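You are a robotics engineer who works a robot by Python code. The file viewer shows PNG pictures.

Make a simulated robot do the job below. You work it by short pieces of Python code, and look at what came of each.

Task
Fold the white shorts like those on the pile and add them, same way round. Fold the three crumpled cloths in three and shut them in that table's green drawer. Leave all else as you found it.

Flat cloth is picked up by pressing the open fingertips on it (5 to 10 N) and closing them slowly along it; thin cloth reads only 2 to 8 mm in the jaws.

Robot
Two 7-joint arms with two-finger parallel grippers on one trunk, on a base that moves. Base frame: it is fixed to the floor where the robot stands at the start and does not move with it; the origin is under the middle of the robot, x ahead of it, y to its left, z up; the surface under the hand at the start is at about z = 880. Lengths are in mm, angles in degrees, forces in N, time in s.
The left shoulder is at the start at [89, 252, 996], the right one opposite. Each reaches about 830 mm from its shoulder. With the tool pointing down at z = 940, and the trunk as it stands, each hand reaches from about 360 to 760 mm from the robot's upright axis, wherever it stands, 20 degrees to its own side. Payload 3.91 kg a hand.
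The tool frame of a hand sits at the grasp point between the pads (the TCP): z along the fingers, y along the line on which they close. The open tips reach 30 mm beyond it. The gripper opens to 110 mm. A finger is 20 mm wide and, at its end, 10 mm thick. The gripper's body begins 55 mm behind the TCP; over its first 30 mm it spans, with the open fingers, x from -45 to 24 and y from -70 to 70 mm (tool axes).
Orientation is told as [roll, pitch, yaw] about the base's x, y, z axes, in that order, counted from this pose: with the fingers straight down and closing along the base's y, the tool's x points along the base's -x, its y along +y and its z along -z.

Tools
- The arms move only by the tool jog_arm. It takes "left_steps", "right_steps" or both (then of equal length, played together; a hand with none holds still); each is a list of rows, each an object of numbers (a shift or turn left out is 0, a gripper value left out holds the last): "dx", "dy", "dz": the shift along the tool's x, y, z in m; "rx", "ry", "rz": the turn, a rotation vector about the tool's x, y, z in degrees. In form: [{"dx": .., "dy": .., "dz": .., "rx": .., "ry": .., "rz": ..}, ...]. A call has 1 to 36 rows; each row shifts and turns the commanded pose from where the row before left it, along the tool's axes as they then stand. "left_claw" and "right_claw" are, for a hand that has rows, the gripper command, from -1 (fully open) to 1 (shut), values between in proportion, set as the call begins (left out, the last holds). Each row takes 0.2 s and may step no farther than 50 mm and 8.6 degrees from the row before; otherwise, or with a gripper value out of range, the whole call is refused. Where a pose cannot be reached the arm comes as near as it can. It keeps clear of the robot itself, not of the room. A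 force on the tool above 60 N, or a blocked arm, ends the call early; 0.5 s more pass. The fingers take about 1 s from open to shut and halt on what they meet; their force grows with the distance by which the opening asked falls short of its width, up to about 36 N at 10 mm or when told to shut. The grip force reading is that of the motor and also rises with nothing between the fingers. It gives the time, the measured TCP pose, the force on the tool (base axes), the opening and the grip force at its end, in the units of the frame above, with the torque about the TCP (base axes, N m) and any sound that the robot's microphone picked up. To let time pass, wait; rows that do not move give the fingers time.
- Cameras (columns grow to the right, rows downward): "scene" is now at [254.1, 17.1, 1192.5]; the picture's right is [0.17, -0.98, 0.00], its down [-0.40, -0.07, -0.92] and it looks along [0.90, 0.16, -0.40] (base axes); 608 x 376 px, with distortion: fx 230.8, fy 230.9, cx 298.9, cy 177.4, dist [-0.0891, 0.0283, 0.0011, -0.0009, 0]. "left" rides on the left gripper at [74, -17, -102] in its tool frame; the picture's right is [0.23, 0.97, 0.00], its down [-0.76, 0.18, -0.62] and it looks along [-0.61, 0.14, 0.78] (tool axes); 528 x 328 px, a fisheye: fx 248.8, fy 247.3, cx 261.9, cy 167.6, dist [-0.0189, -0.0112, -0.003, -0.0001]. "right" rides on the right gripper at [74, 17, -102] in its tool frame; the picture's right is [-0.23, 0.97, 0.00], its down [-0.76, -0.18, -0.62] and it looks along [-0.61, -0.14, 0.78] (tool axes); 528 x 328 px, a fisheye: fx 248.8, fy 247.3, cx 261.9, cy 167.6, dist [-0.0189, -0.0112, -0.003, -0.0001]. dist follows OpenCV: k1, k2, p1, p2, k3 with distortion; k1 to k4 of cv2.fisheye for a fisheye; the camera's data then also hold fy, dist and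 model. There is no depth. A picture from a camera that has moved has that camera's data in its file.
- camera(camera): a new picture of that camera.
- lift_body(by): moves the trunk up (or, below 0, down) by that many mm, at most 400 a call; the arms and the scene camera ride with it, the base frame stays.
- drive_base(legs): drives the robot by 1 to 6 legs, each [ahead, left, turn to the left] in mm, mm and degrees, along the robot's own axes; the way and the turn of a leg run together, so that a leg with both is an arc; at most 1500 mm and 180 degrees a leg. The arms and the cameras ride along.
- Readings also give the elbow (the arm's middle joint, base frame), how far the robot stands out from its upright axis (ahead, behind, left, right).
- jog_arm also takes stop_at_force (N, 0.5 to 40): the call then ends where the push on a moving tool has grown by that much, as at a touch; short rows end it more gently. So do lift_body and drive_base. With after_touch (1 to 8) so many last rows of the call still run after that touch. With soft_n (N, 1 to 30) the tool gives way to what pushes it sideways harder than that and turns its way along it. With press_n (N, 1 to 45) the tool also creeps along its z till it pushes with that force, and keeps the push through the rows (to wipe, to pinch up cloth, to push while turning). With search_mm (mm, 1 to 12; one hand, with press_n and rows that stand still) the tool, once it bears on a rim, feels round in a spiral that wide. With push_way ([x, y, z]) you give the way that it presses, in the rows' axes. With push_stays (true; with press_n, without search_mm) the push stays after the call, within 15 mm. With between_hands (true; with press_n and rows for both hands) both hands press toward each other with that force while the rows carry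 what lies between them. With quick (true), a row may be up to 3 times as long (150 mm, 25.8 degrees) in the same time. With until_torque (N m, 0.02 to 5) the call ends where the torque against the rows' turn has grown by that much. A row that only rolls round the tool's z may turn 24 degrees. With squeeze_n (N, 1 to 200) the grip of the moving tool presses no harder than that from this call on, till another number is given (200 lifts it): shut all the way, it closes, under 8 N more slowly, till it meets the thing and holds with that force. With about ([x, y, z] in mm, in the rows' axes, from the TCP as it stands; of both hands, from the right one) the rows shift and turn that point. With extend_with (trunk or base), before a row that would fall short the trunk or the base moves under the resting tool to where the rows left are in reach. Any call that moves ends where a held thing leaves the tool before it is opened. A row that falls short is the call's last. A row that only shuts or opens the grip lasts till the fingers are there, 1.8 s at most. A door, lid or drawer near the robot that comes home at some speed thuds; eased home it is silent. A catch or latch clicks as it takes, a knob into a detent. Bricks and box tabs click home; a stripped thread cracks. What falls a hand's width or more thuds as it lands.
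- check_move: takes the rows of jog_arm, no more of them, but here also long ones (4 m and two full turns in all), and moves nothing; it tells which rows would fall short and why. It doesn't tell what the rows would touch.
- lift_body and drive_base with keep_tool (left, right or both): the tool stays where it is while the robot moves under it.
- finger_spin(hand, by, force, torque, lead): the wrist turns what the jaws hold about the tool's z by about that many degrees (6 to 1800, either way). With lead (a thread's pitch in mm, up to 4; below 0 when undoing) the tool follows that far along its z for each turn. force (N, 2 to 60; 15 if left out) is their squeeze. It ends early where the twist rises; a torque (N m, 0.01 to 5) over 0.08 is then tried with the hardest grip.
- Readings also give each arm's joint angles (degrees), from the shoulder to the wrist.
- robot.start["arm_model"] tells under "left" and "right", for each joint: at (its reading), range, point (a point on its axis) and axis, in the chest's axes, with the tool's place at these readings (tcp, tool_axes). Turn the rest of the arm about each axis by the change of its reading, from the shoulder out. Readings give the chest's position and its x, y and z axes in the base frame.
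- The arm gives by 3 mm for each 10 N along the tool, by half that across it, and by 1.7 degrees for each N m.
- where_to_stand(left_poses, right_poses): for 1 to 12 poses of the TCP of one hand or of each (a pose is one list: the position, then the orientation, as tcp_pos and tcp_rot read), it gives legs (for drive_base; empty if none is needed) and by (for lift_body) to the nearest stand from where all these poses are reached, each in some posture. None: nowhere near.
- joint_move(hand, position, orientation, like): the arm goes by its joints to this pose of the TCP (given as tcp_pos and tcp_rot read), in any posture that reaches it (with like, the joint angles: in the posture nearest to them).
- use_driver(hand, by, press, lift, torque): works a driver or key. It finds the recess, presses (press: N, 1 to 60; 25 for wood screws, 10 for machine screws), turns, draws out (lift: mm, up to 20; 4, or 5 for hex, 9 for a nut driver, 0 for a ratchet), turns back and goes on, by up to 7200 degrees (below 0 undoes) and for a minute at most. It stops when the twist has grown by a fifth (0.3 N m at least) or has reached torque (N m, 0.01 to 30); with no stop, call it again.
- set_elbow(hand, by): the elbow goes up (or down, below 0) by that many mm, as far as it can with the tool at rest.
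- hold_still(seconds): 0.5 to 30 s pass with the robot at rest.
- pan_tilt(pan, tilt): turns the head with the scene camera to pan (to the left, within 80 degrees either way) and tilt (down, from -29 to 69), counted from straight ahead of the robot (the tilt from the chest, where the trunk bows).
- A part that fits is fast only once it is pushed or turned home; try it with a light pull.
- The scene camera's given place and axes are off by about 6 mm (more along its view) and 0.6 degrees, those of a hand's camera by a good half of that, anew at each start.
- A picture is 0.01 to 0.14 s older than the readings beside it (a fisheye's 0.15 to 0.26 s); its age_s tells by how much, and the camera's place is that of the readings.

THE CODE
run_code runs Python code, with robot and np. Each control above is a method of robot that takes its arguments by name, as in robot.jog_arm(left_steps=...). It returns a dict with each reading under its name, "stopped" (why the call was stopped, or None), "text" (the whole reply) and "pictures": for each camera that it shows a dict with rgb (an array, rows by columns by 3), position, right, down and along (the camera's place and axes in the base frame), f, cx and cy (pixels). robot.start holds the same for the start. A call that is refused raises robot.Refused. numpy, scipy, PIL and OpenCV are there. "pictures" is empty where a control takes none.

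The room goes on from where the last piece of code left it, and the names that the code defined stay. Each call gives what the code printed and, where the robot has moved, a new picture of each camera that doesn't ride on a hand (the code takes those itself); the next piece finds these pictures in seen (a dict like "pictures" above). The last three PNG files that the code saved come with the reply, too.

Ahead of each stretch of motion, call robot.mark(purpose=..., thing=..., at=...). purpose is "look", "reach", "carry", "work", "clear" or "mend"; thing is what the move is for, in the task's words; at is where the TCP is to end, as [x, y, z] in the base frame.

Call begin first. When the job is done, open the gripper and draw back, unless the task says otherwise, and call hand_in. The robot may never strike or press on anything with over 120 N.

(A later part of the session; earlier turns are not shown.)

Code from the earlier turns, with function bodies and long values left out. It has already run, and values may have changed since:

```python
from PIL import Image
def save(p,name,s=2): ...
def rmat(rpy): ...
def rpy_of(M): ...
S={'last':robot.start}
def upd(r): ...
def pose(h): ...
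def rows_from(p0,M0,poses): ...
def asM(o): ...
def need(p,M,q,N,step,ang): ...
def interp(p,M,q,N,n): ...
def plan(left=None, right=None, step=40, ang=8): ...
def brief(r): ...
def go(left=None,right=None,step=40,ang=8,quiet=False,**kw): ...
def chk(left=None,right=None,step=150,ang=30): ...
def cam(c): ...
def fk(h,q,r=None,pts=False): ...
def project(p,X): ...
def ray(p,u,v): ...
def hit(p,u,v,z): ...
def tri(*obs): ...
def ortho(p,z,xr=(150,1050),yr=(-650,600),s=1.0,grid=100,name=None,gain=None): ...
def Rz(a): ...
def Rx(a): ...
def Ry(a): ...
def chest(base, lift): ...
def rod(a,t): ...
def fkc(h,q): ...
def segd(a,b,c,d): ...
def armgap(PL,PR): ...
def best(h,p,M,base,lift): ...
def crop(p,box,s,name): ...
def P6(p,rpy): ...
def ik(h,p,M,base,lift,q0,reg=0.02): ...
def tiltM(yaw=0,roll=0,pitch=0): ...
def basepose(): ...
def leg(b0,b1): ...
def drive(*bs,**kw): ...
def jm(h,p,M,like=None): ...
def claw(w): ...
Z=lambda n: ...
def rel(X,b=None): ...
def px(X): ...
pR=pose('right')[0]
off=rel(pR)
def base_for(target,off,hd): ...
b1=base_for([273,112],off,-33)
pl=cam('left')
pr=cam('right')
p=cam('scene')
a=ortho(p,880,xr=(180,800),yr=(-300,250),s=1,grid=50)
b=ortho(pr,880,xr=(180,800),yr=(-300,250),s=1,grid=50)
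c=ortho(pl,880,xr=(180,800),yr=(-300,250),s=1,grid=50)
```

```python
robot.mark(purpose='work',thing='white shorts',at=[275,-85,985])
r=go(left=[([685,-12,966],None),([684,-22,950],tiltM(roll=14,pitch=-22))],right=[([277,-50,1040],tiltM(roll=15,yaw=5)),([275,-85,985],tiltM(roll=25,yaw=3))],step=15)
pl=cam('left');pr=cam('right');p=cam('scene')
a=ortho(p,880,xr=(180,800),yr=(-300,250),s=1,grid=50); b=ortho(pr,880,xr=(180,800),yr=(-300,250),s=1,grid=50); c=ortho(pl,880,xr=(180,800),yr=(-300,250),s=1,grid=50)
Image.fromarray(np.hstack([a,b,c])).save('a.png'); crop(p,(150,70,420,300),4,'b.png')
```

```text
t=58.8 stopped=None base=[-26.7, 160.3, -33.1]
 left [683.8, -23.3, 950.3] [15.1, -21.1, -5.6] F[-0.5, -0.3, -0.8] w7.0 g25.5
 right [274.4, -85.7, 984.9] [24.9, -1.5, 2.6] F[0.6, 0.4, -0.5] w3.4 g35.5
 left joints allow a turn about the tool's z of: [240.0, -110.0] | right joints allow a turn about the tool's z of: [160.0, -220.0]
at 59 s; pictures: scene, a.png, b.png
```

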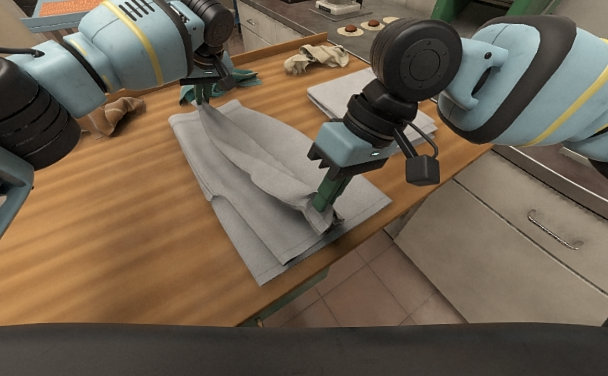

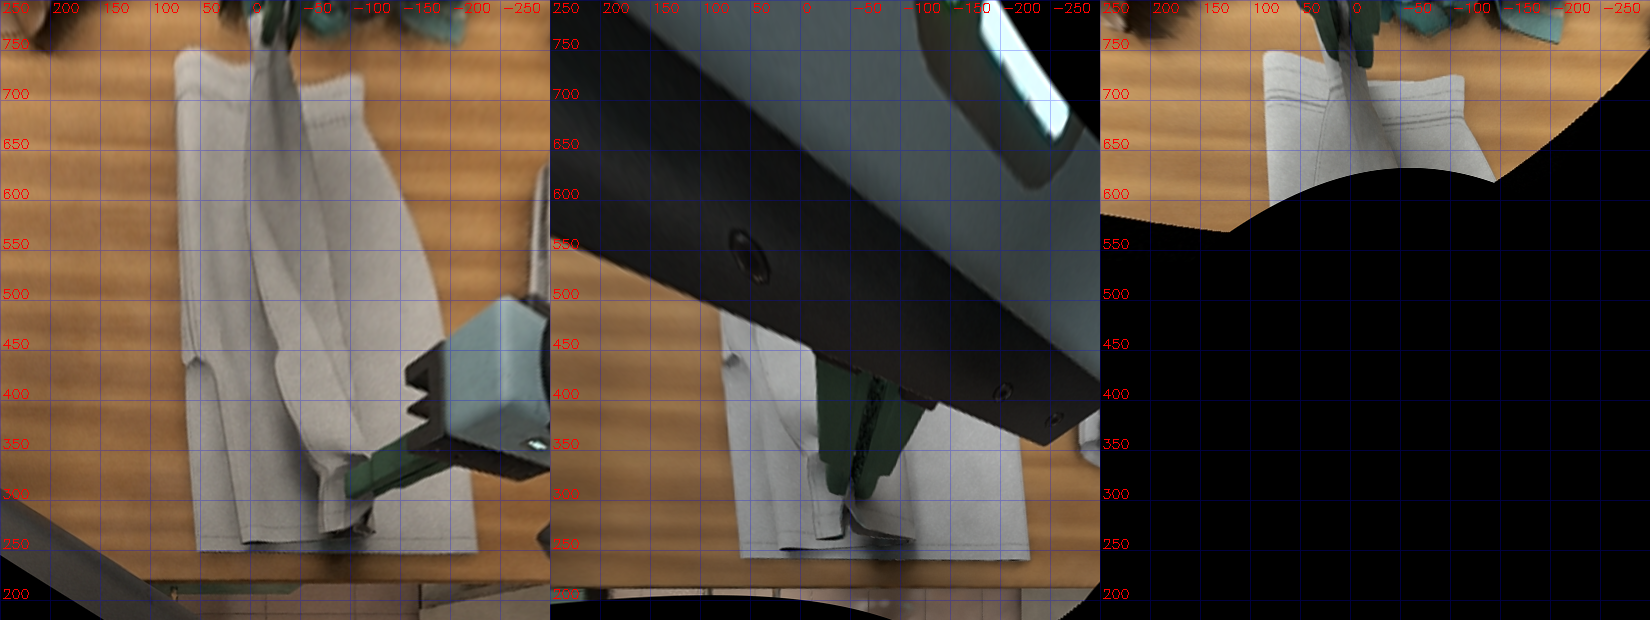

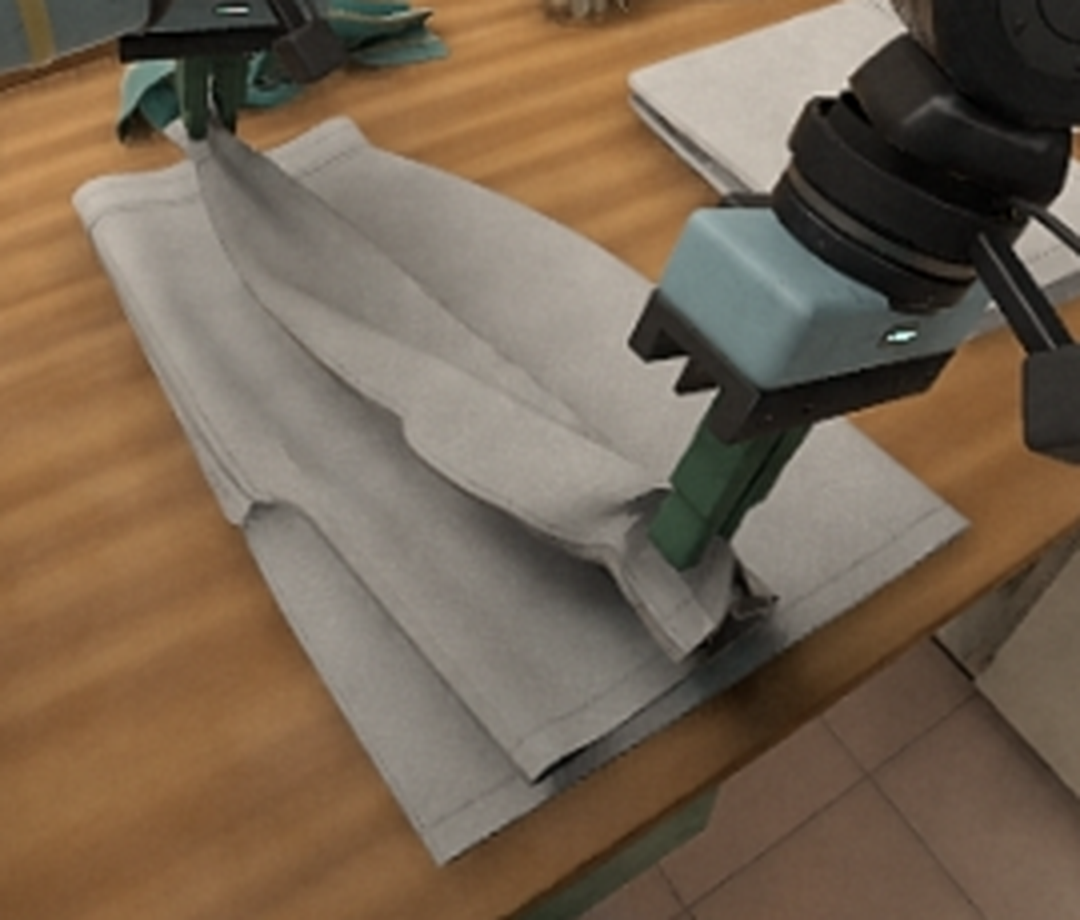

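```python
save(pr,'r.png'); 
im=ortho(pr,884,xr=(220,480),yr=(-150,110),s=3.5,grid=50,gain=(30,200),name='a.png')
im=ortho(p,884,xr=(220,480),yr=(-150,110),s=3.5,grid=50,gain=(30,200),name='b.png')
```

```text
at 59 s; pictures: r.png, a.png, b.png
```

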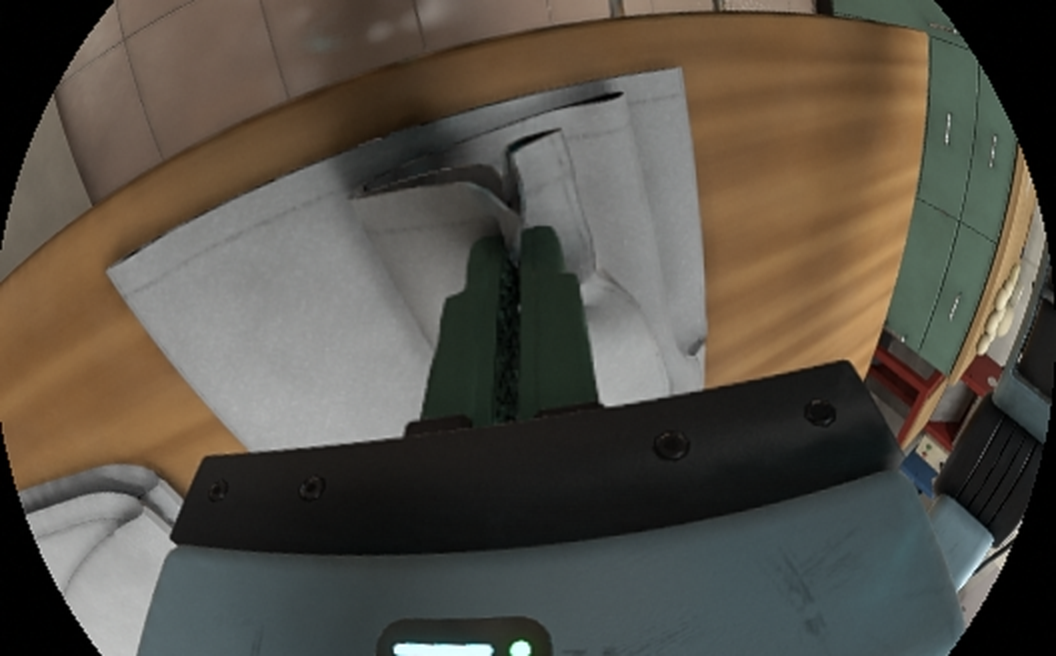

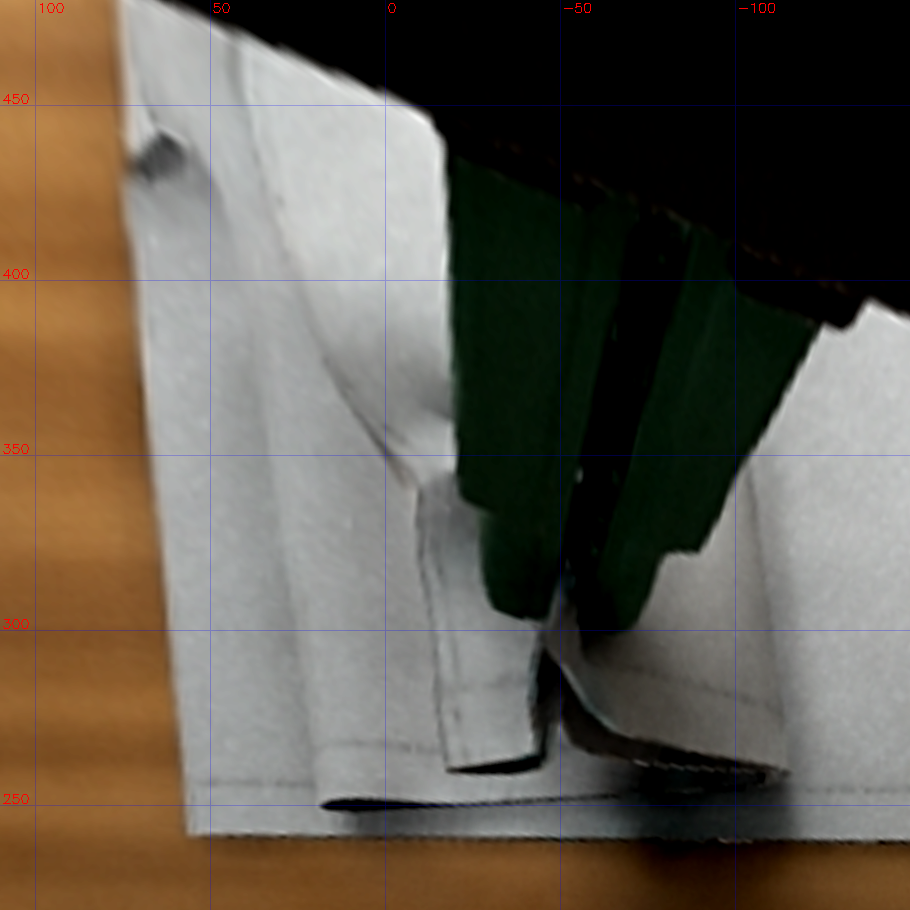

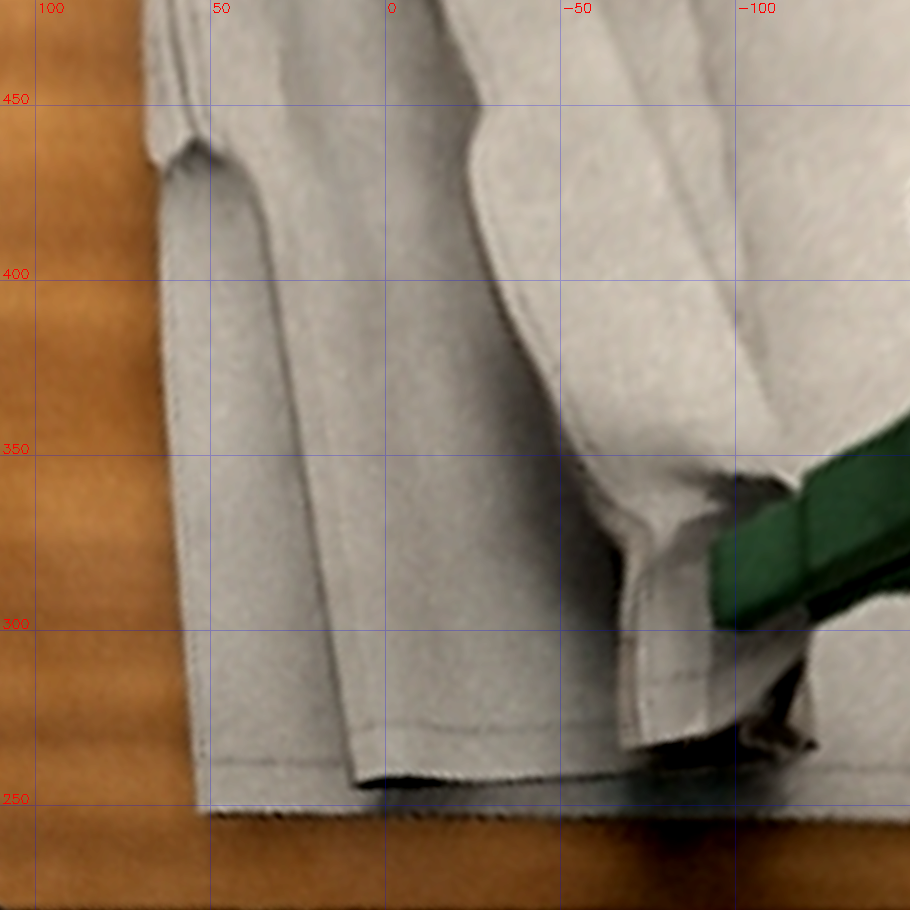

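```python
Lw=[([685,20,985],tiltM(roll=10,pitch=-18)),([686,72,1020],tiltM(roll=8,pitch=-15))]
Rw=[([276,-10,1075],tiltM(roll=25)),([277,66,1140],tiltM(roll=25))]
chk(left=Lw,right=Rw,step=25)
```

```text
every row is in reach
at 59 s; pictures: scene
```

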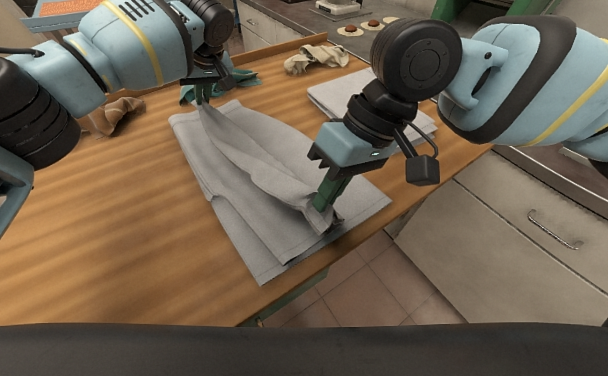

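```python
robot.mark(purpose='mend',thing='white shorts',at=[277,66,1140])
Lw=[([685,20,980],tiltM(roll=10,pitch=-18)),([686,68,1012],tiltM(roll=8,pitch=-15))]
r=go(left=Lw,right=Rw,step=25)
def look3(xr=(180,800),yr=(-300,250),z=880,s=1):
    global pl,pr,p
    pl=cam('left');pr=cam('right');p=cam('scene')
    Image.fromarray(np.hstack([ortho(q,z,xr=xr,yr=yr,s=s,grid=50) for q in (p,pr,pl)])).save('a.png')
look3(); save(pr,'r.png')
```

```text
t=61.3 stopped=None base=[-26.7, 160.3, -33.1]
 left [685.8, 67.8, 1011.4] [8.4, -14.9, -2.3] F[-1.0, -0.2, -0.5] w7.0 g24.9
 right [278.6, 65.8, 1140.3] [25.1, 0.1, 0.1] F[1.4, 0.2, -1.3] w3.4 g36.3
 left joints allow a turn about the tool's z of: [230.0, -110.0] | right joints allow a turn about the tool's z of: [70.0, -250.0]
at 63 s; pictures: scene, a.png, r.png
```

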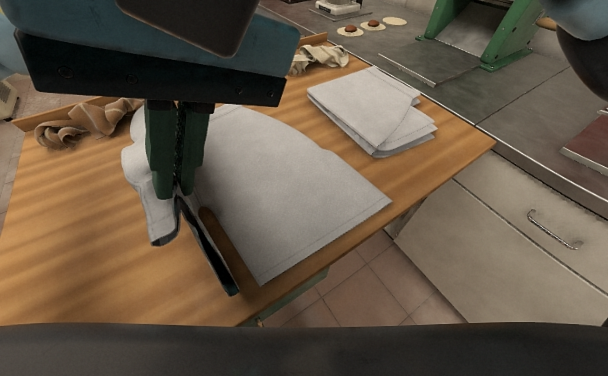

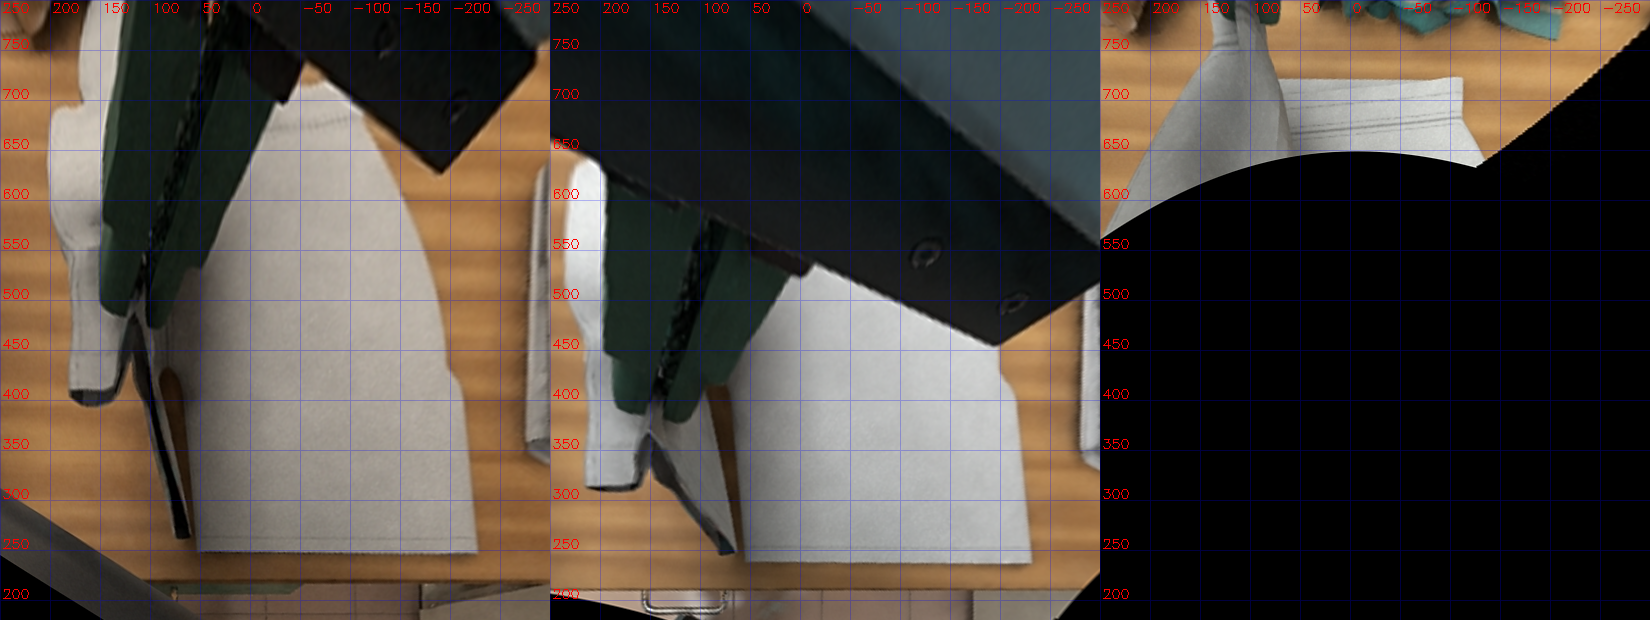

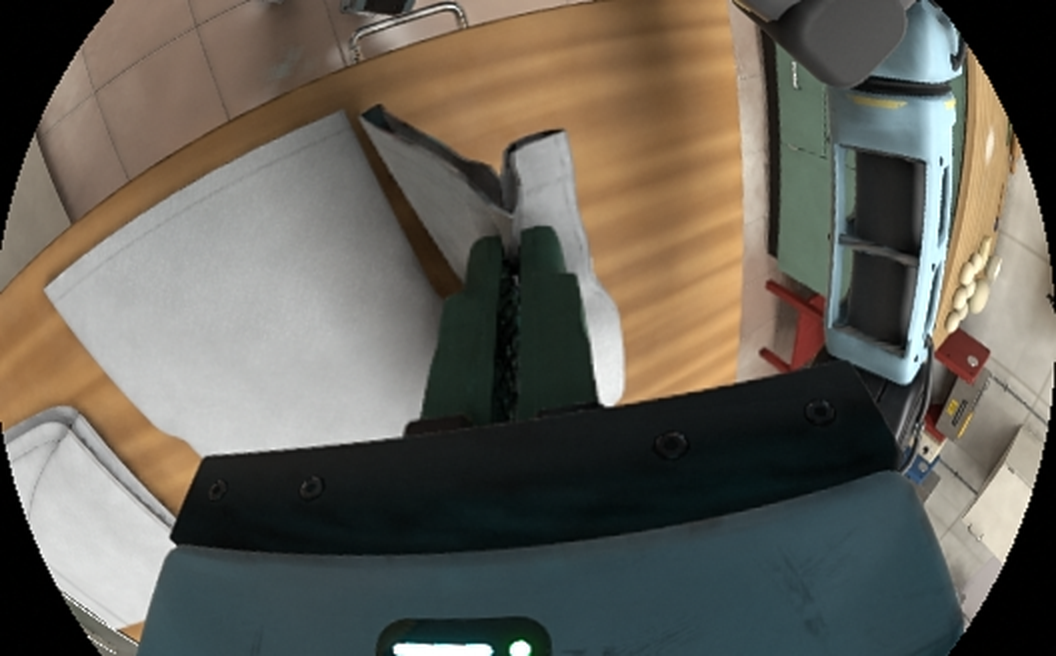

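```python
def T(tip,M):
    M=asM(M); return (np.array(tip,float)-30*M[:,2],M)
Lw=[T([694,62,975],tiltM(roll=10,pitch=-17)),T([694,38,953],tiltM(roll=15,pitch=-20)),T([694,5,925],tiltM(roll=22,pitch=-24)),T([694,-22,908],tiltM(roll=28,pitch=-27)),T([694,-38,900],tiltM(roll=33,pitch=-29))]
Rw=[T([276,64,1080],tiltM(roll=25)),T([275,28,1043],tiltM(roll=27)),T([274,-50,970],tiltM(roll=35)),T([273,-122,918],tiltM(roll=43)),T([273,-156,902],tiltM(roll=50))]
chk(left=Lw,right=Rw,step=20,ang=8)
```

```text
every row is in reach
at 64 s; pictures: scene
```

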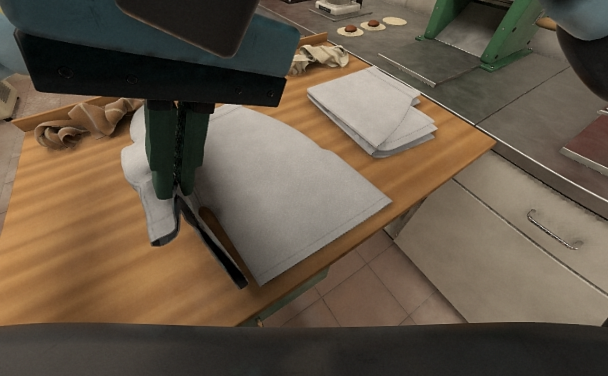

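```python
robot.mark(purpose='work',thing='white shorts',at=Rw[3][0].tolist())
r=go(left=Lw[:4],right=Rw[:4],step=18,ang=8)
look3(); crop(p,(150,70,420,300),4,'b.png')
```

```text
t=68.3 stopped=None base=[-28.4, 161.1, -32.7]
 left [680.6, -34.6, 932.4] [31.0, -23.8, -13.2] F[-2.5, -0.5, -0.9] w7.2 g25.8
 right [272.5, -142.5, 940.1] [43.0, 0.2, 0.2] F[1.8, 1.3, -0.8] w3.4 g36.3
 left joints allow a turn about the tool's z of: [230.0, -110.0] | right joints allow a turn about the tool's z of: [170.0, -210.0]
at 68 s; pictures: scene, a.png, b.png
```

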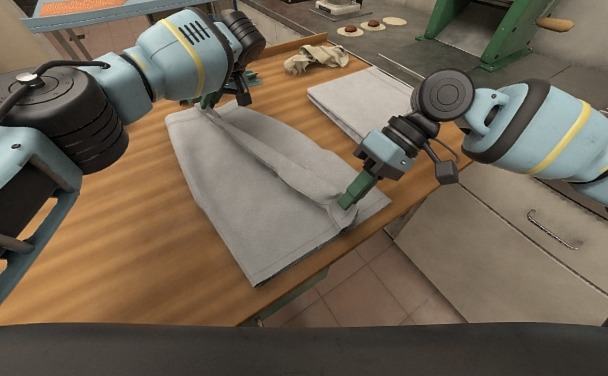

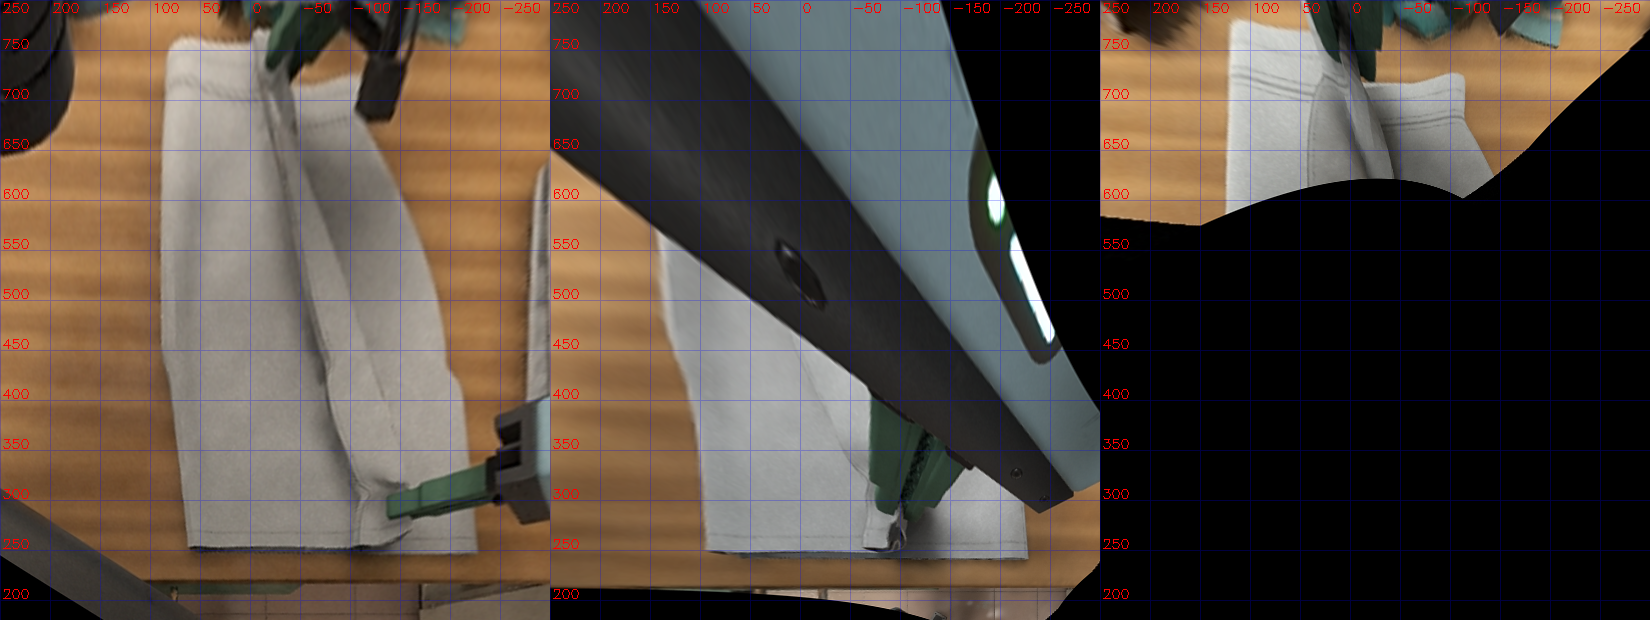

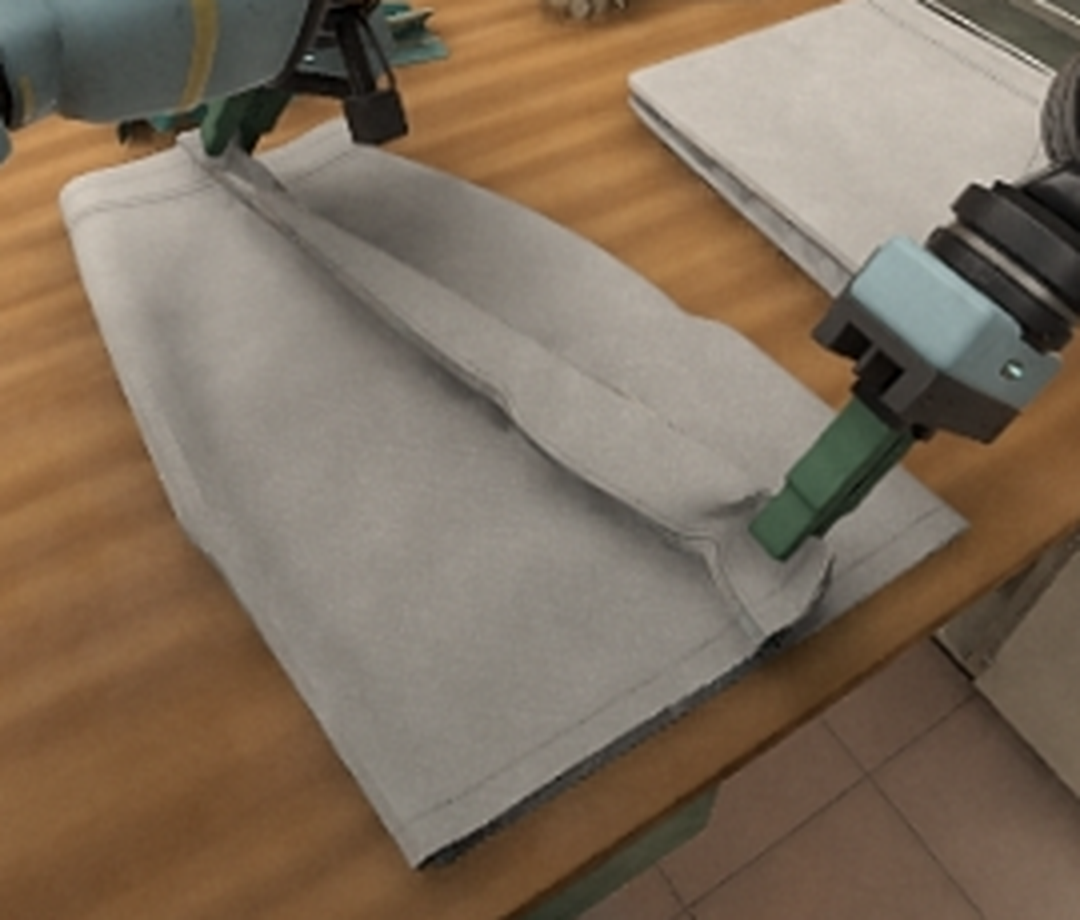

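```python
robot.mark(purpose='work',thing='white shorts',at=Rw[4][0].tolist())
Lf=T([692,-40,902],tiltM(roll=33,pitch=-29)); Rf=T([274,-153,904],tiltM(roll=50))
r=go(left=[Lf],right=[Rf],step=12)
robot.mark(purpose='clear',thing='white shorts',at=[274,-230,1000])
r=upd(robot.jog_arm(left_steps=Z(2),right_steps=Z(2),left_claw=claw(30),right_claw=claw(28))); brief(r)
r=go(left=[(Lf[0]+[-10,-22,25],None),([660,-50,1000],tiltM(roll=15,pitch=-25))],right=[(Rf[0]+[0,-32,25],None),([290,-240,1020],tiltM(roll=30))],step=20)
look3(); crop(p,(150,70,420,300),4,'b.png')
```

```text
t=70.0 stopped=None base=[-28.4, 161.2, -32.7]
 left [676.9, -54.3, 923.8] [36.3, -24.0, -16.8] F[-2.0, -0.8, -0.9] w7.2 g25.5
 right [273.7, -177.1, 923.6] [50.1, 0.0, -0.4] F[2.7, 1.3, -0.4] w3.4 g35.8
 left joints allow a turn about the tool's z of: [230.0, -120.0] | right joints allow a turn about the tool's z of: [180.0, -200.0]
t=71.0 stopped=None base=[-28.4, 161.2, -32.7]
 left [677.6, -53.4, 923.9] [36.3, -24.1, -16.8] F[0.0, -0.2, -0.7] w30.2 g0.1
 right [273.6, -176.6, 923.3] [50.1, 0.0, -0.4] F[0.5, 0.6, 1.6] w28.3 g0.0
 left joints allow a turn about the tool's z of: [230.0, -120.0] | right joints allow a turn about the tool's z of: [180.0, -200.0]
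t=73.7 stopped=None base=[-28.4, 161.2, -32.7]
 left [660.9, -49.5, 999.3] [16.8, -24.1, -6.8] F[-0.1, -0.2, -0.7] w30.2 g0.0
 right [289.8, -238.8, 1019.9] [30.2, -0.2, 0.0] F[0.3, 0.3, 0.0] w28.5 g0.0
 left joints allow a turn about the tool's z of: [240.0, -110.0] | right joints allow a turn about the tool's z of: [180.0, -200.0]
at 74 s; pictures: scene, a.png, b.png
```

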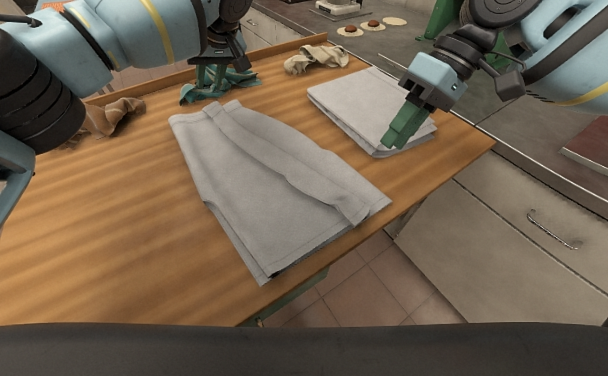

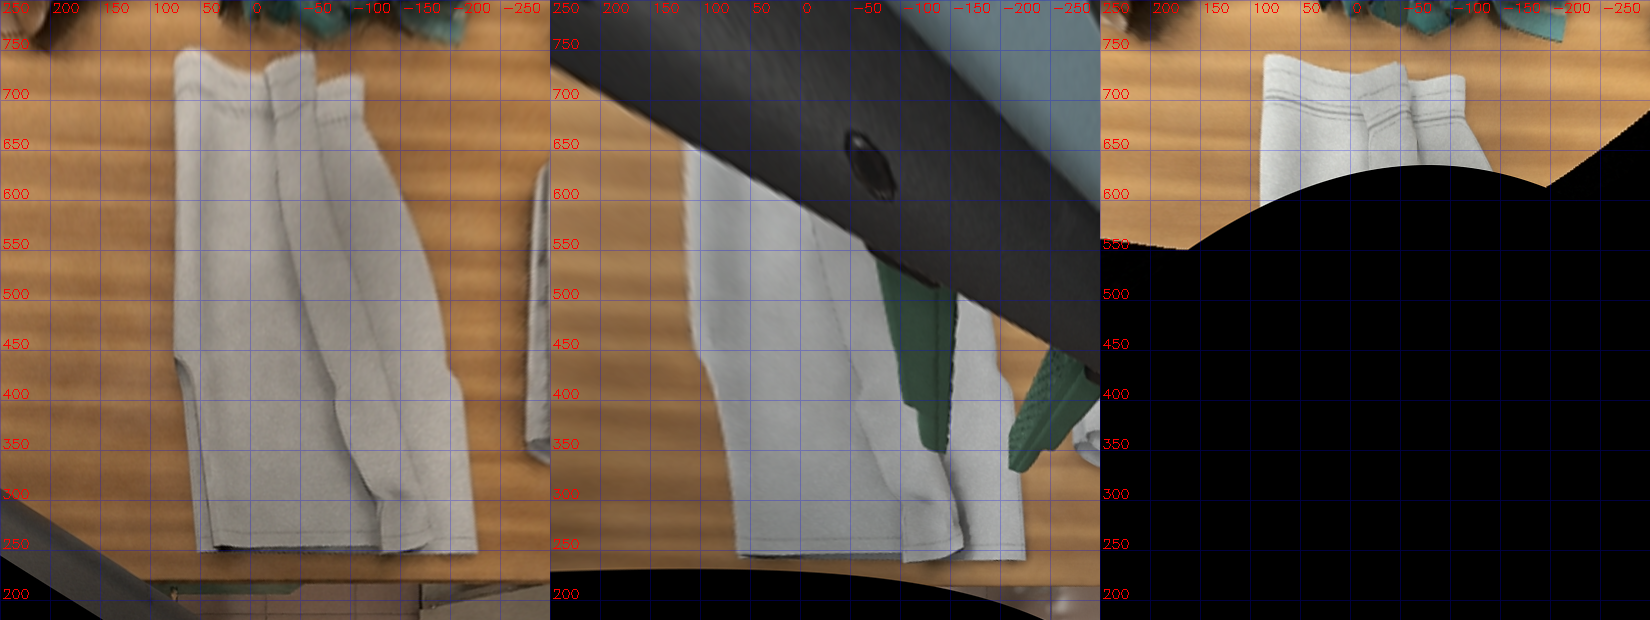

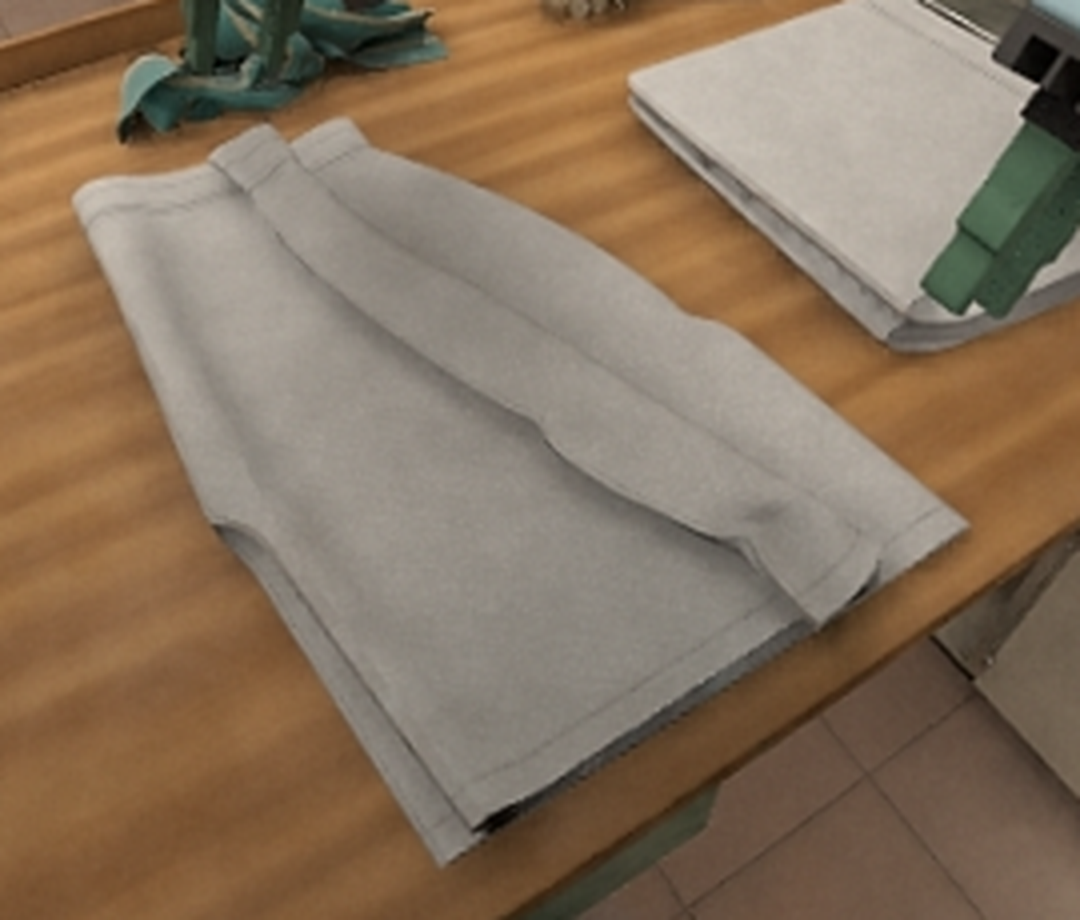

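```python
robot.mark(purpose='mend',thing='white shorts',at=[345,-55,925])
r=drive([0,-20,-25])
MK=tiltM(yaw=-75)
Lw=[([625,15,985],MK),([625,20,930],MK)]; Rw=[([345,-70,990],MK),([345,-55,932],MK)]
chk(left=Lw+[([650,-185,915],MK)],right=Rw+[([365,-235,920],MK)],step=60,ang=15)
look3(); crop(p,(150,70,420,300),4,'b.png')
```

```text
t=75.7 stopped=None base=[2.0, -20.1, -25.2]
 left [710.9, -134.1, 999.9] [16.3, -23.9, 1.0] F[-0.2, -0.2, -0.4] w30.2 g0.0
 right [367.9, -371.6, 1020.4] [30.1, -0.2, 7.6] F[0.1, 0.2, 0.0] w28.5 g0.0
every row is in reach
at 76 s; pictures: scene, a.png, b.png
```

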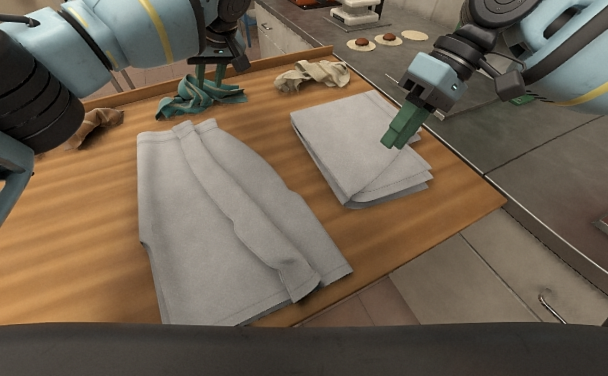

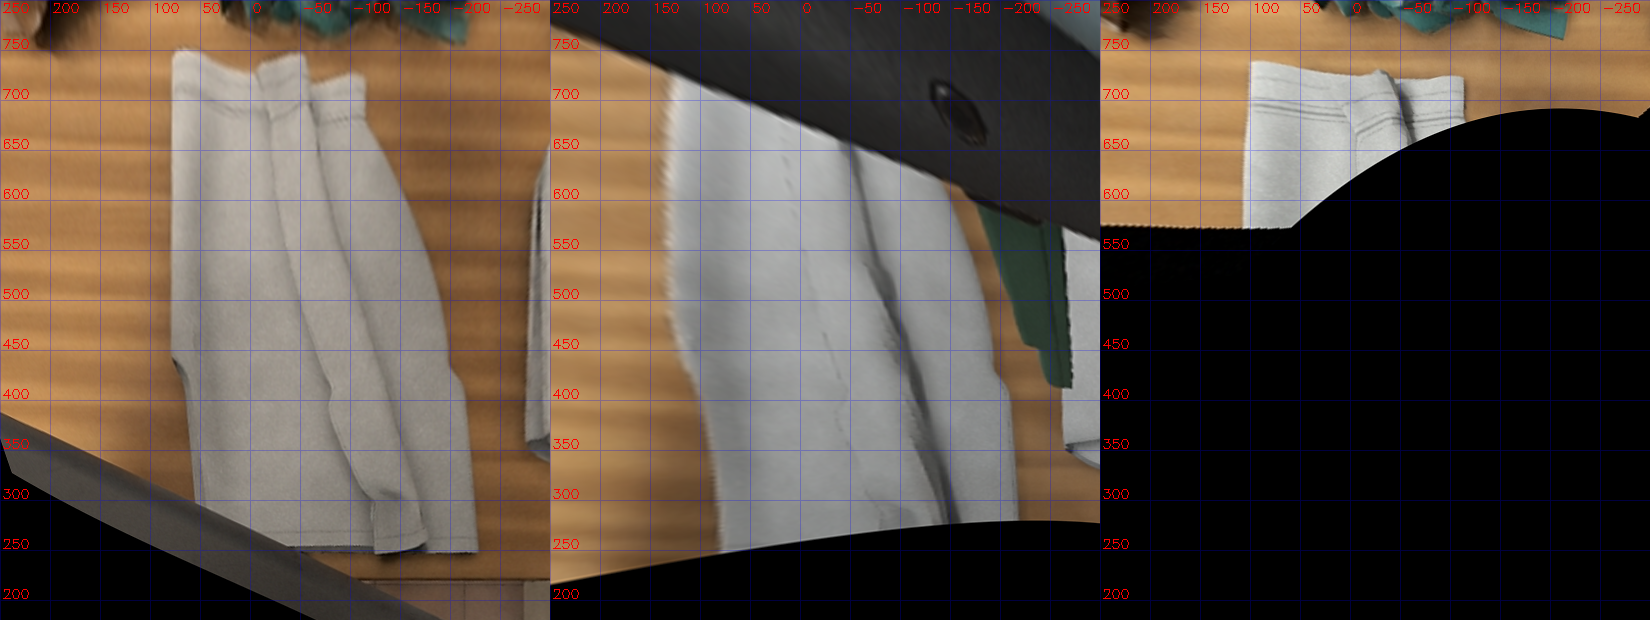

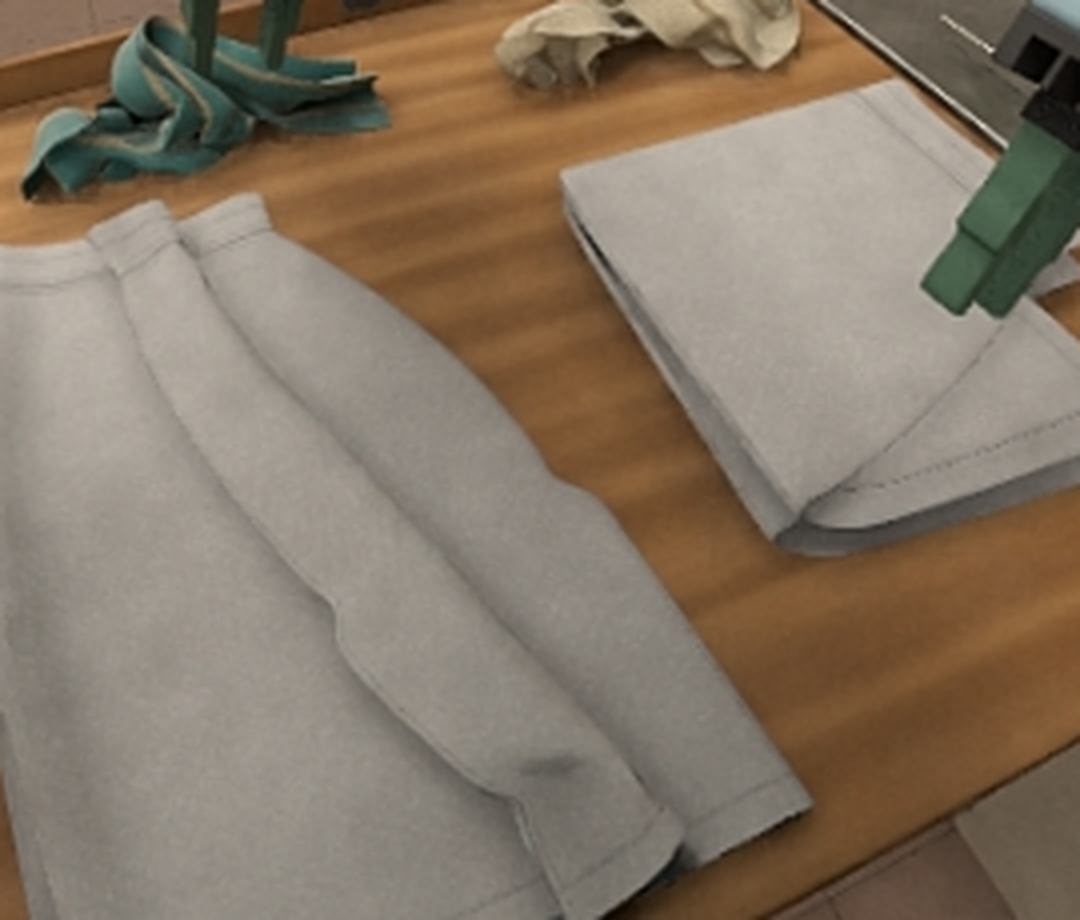

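```python
Lw=[([630,10,980],MK),([628,18,930],MK)]; Rw=[([345,-75,985],MK),([345,-58,933],MK)]
r=go(left=Lw,right=Rw,step=35,ang=8.4,left_claw=-1,right_claw=-1)
r=upd(robot.jog_arm(left_steps=Z(6),right_steps=Z(6),press_n=2)); brief(r)
pl=cam('left');pr=cam('right');save(pl,'l.png');save(pr,'r.png')
```

```text
t=79.5 stopped=None base=[2.2, -20.6, -25.2]
 left [627.7, 15.2, 929.6] [-0.3, 0.0, -74.7] F[0.0, 0.2, 0.0] w109.8 g0.0
 right [345.0, -58.9, 932.9] [0.1, 0.3, -75.0] F[0.2, 0.0, 0.1] w109.6 g0.0
 left joints allow a turn about the tool's z of: [160.0, -170.0] | right joints allow a turn about the tool's z of: [20.0, -330.0]
t=81.1 stopped=None base=[2.2, -20.6, -25.2]
 left [628.0, 15.6, 924.5] [-0.3, 0.0, -74.7] F[0.1, 0.3, 0.0] w109.8 g0.0
 right [345.3, -59.4, 929.0] [0.1, 0.3, -75.0] F[0.0, 0.0, 0.0] w109.6 g0.0
 left joints allow a turn about the tool's z of: [160.0, -170.0] | right joints allow a turn about the tool's z of: [20.0, -330.0]
at 81 s; pictures: scene, l.png, r.png
```

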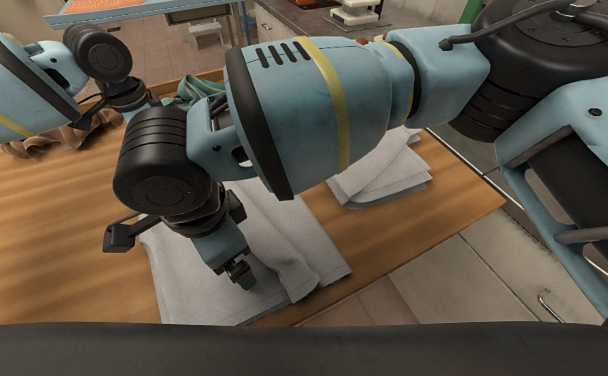

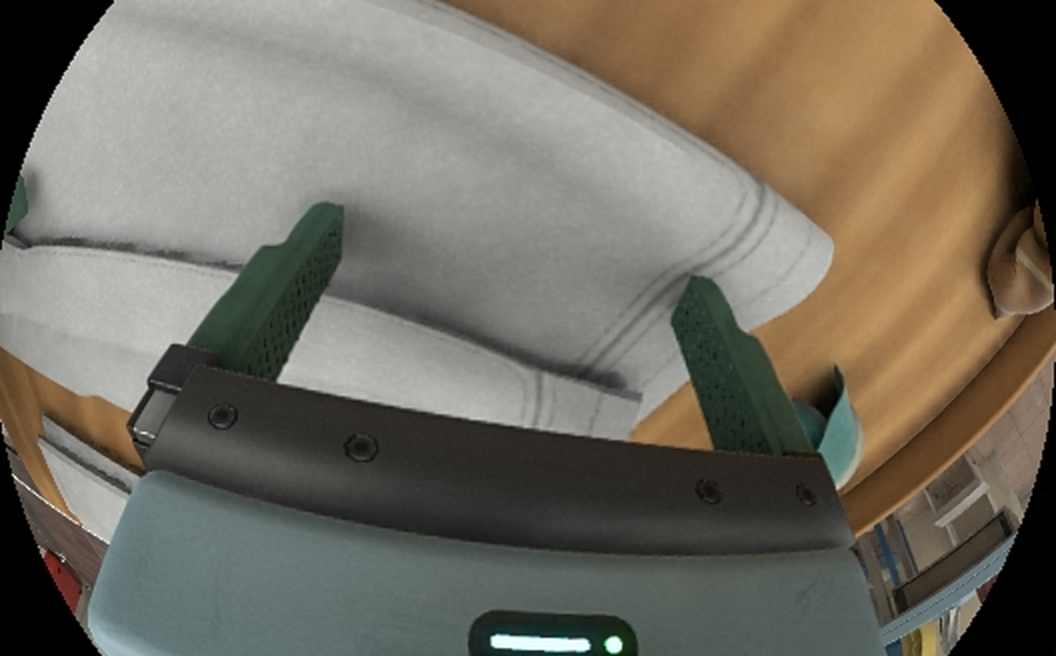

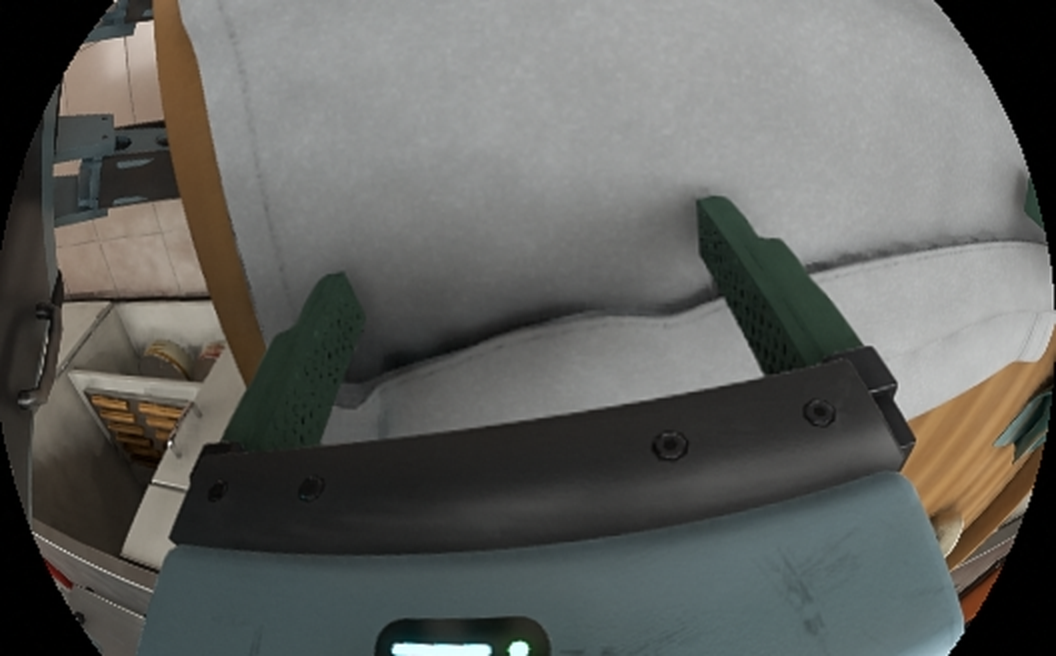

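```python
r=upd(robot.jog_arm(left_steps=[{'dz':0.003}]+Z(8),right_steps=[{'dz':0.004}]+Z(8),press_n=3)); brief(r)
pl=cam('left');pr=cam('right');save(pl,'l.png');save(pr,'r.png')
```

```text
t=83.2 stopped=None base=[0.1, -22.7, -25.6]
 left [627.5, 15.4, 912.2] [-0.2, 0.0, -74.7] F[0.3, 0.5, 1.8] w109.8 g0.2
 right [344.7, -59.6, 916.5] [0.1, 0.3, -75.0] F[0.7, -0.4, 2.0] w109.6 g0.1
 left joints allow a turn about the tool's z of: [160.0, -170.0] | right joints allow a turn about the tool's z of: [10.0, -330.0]
at 83 s; pictures: scene, l.png, r.png
```

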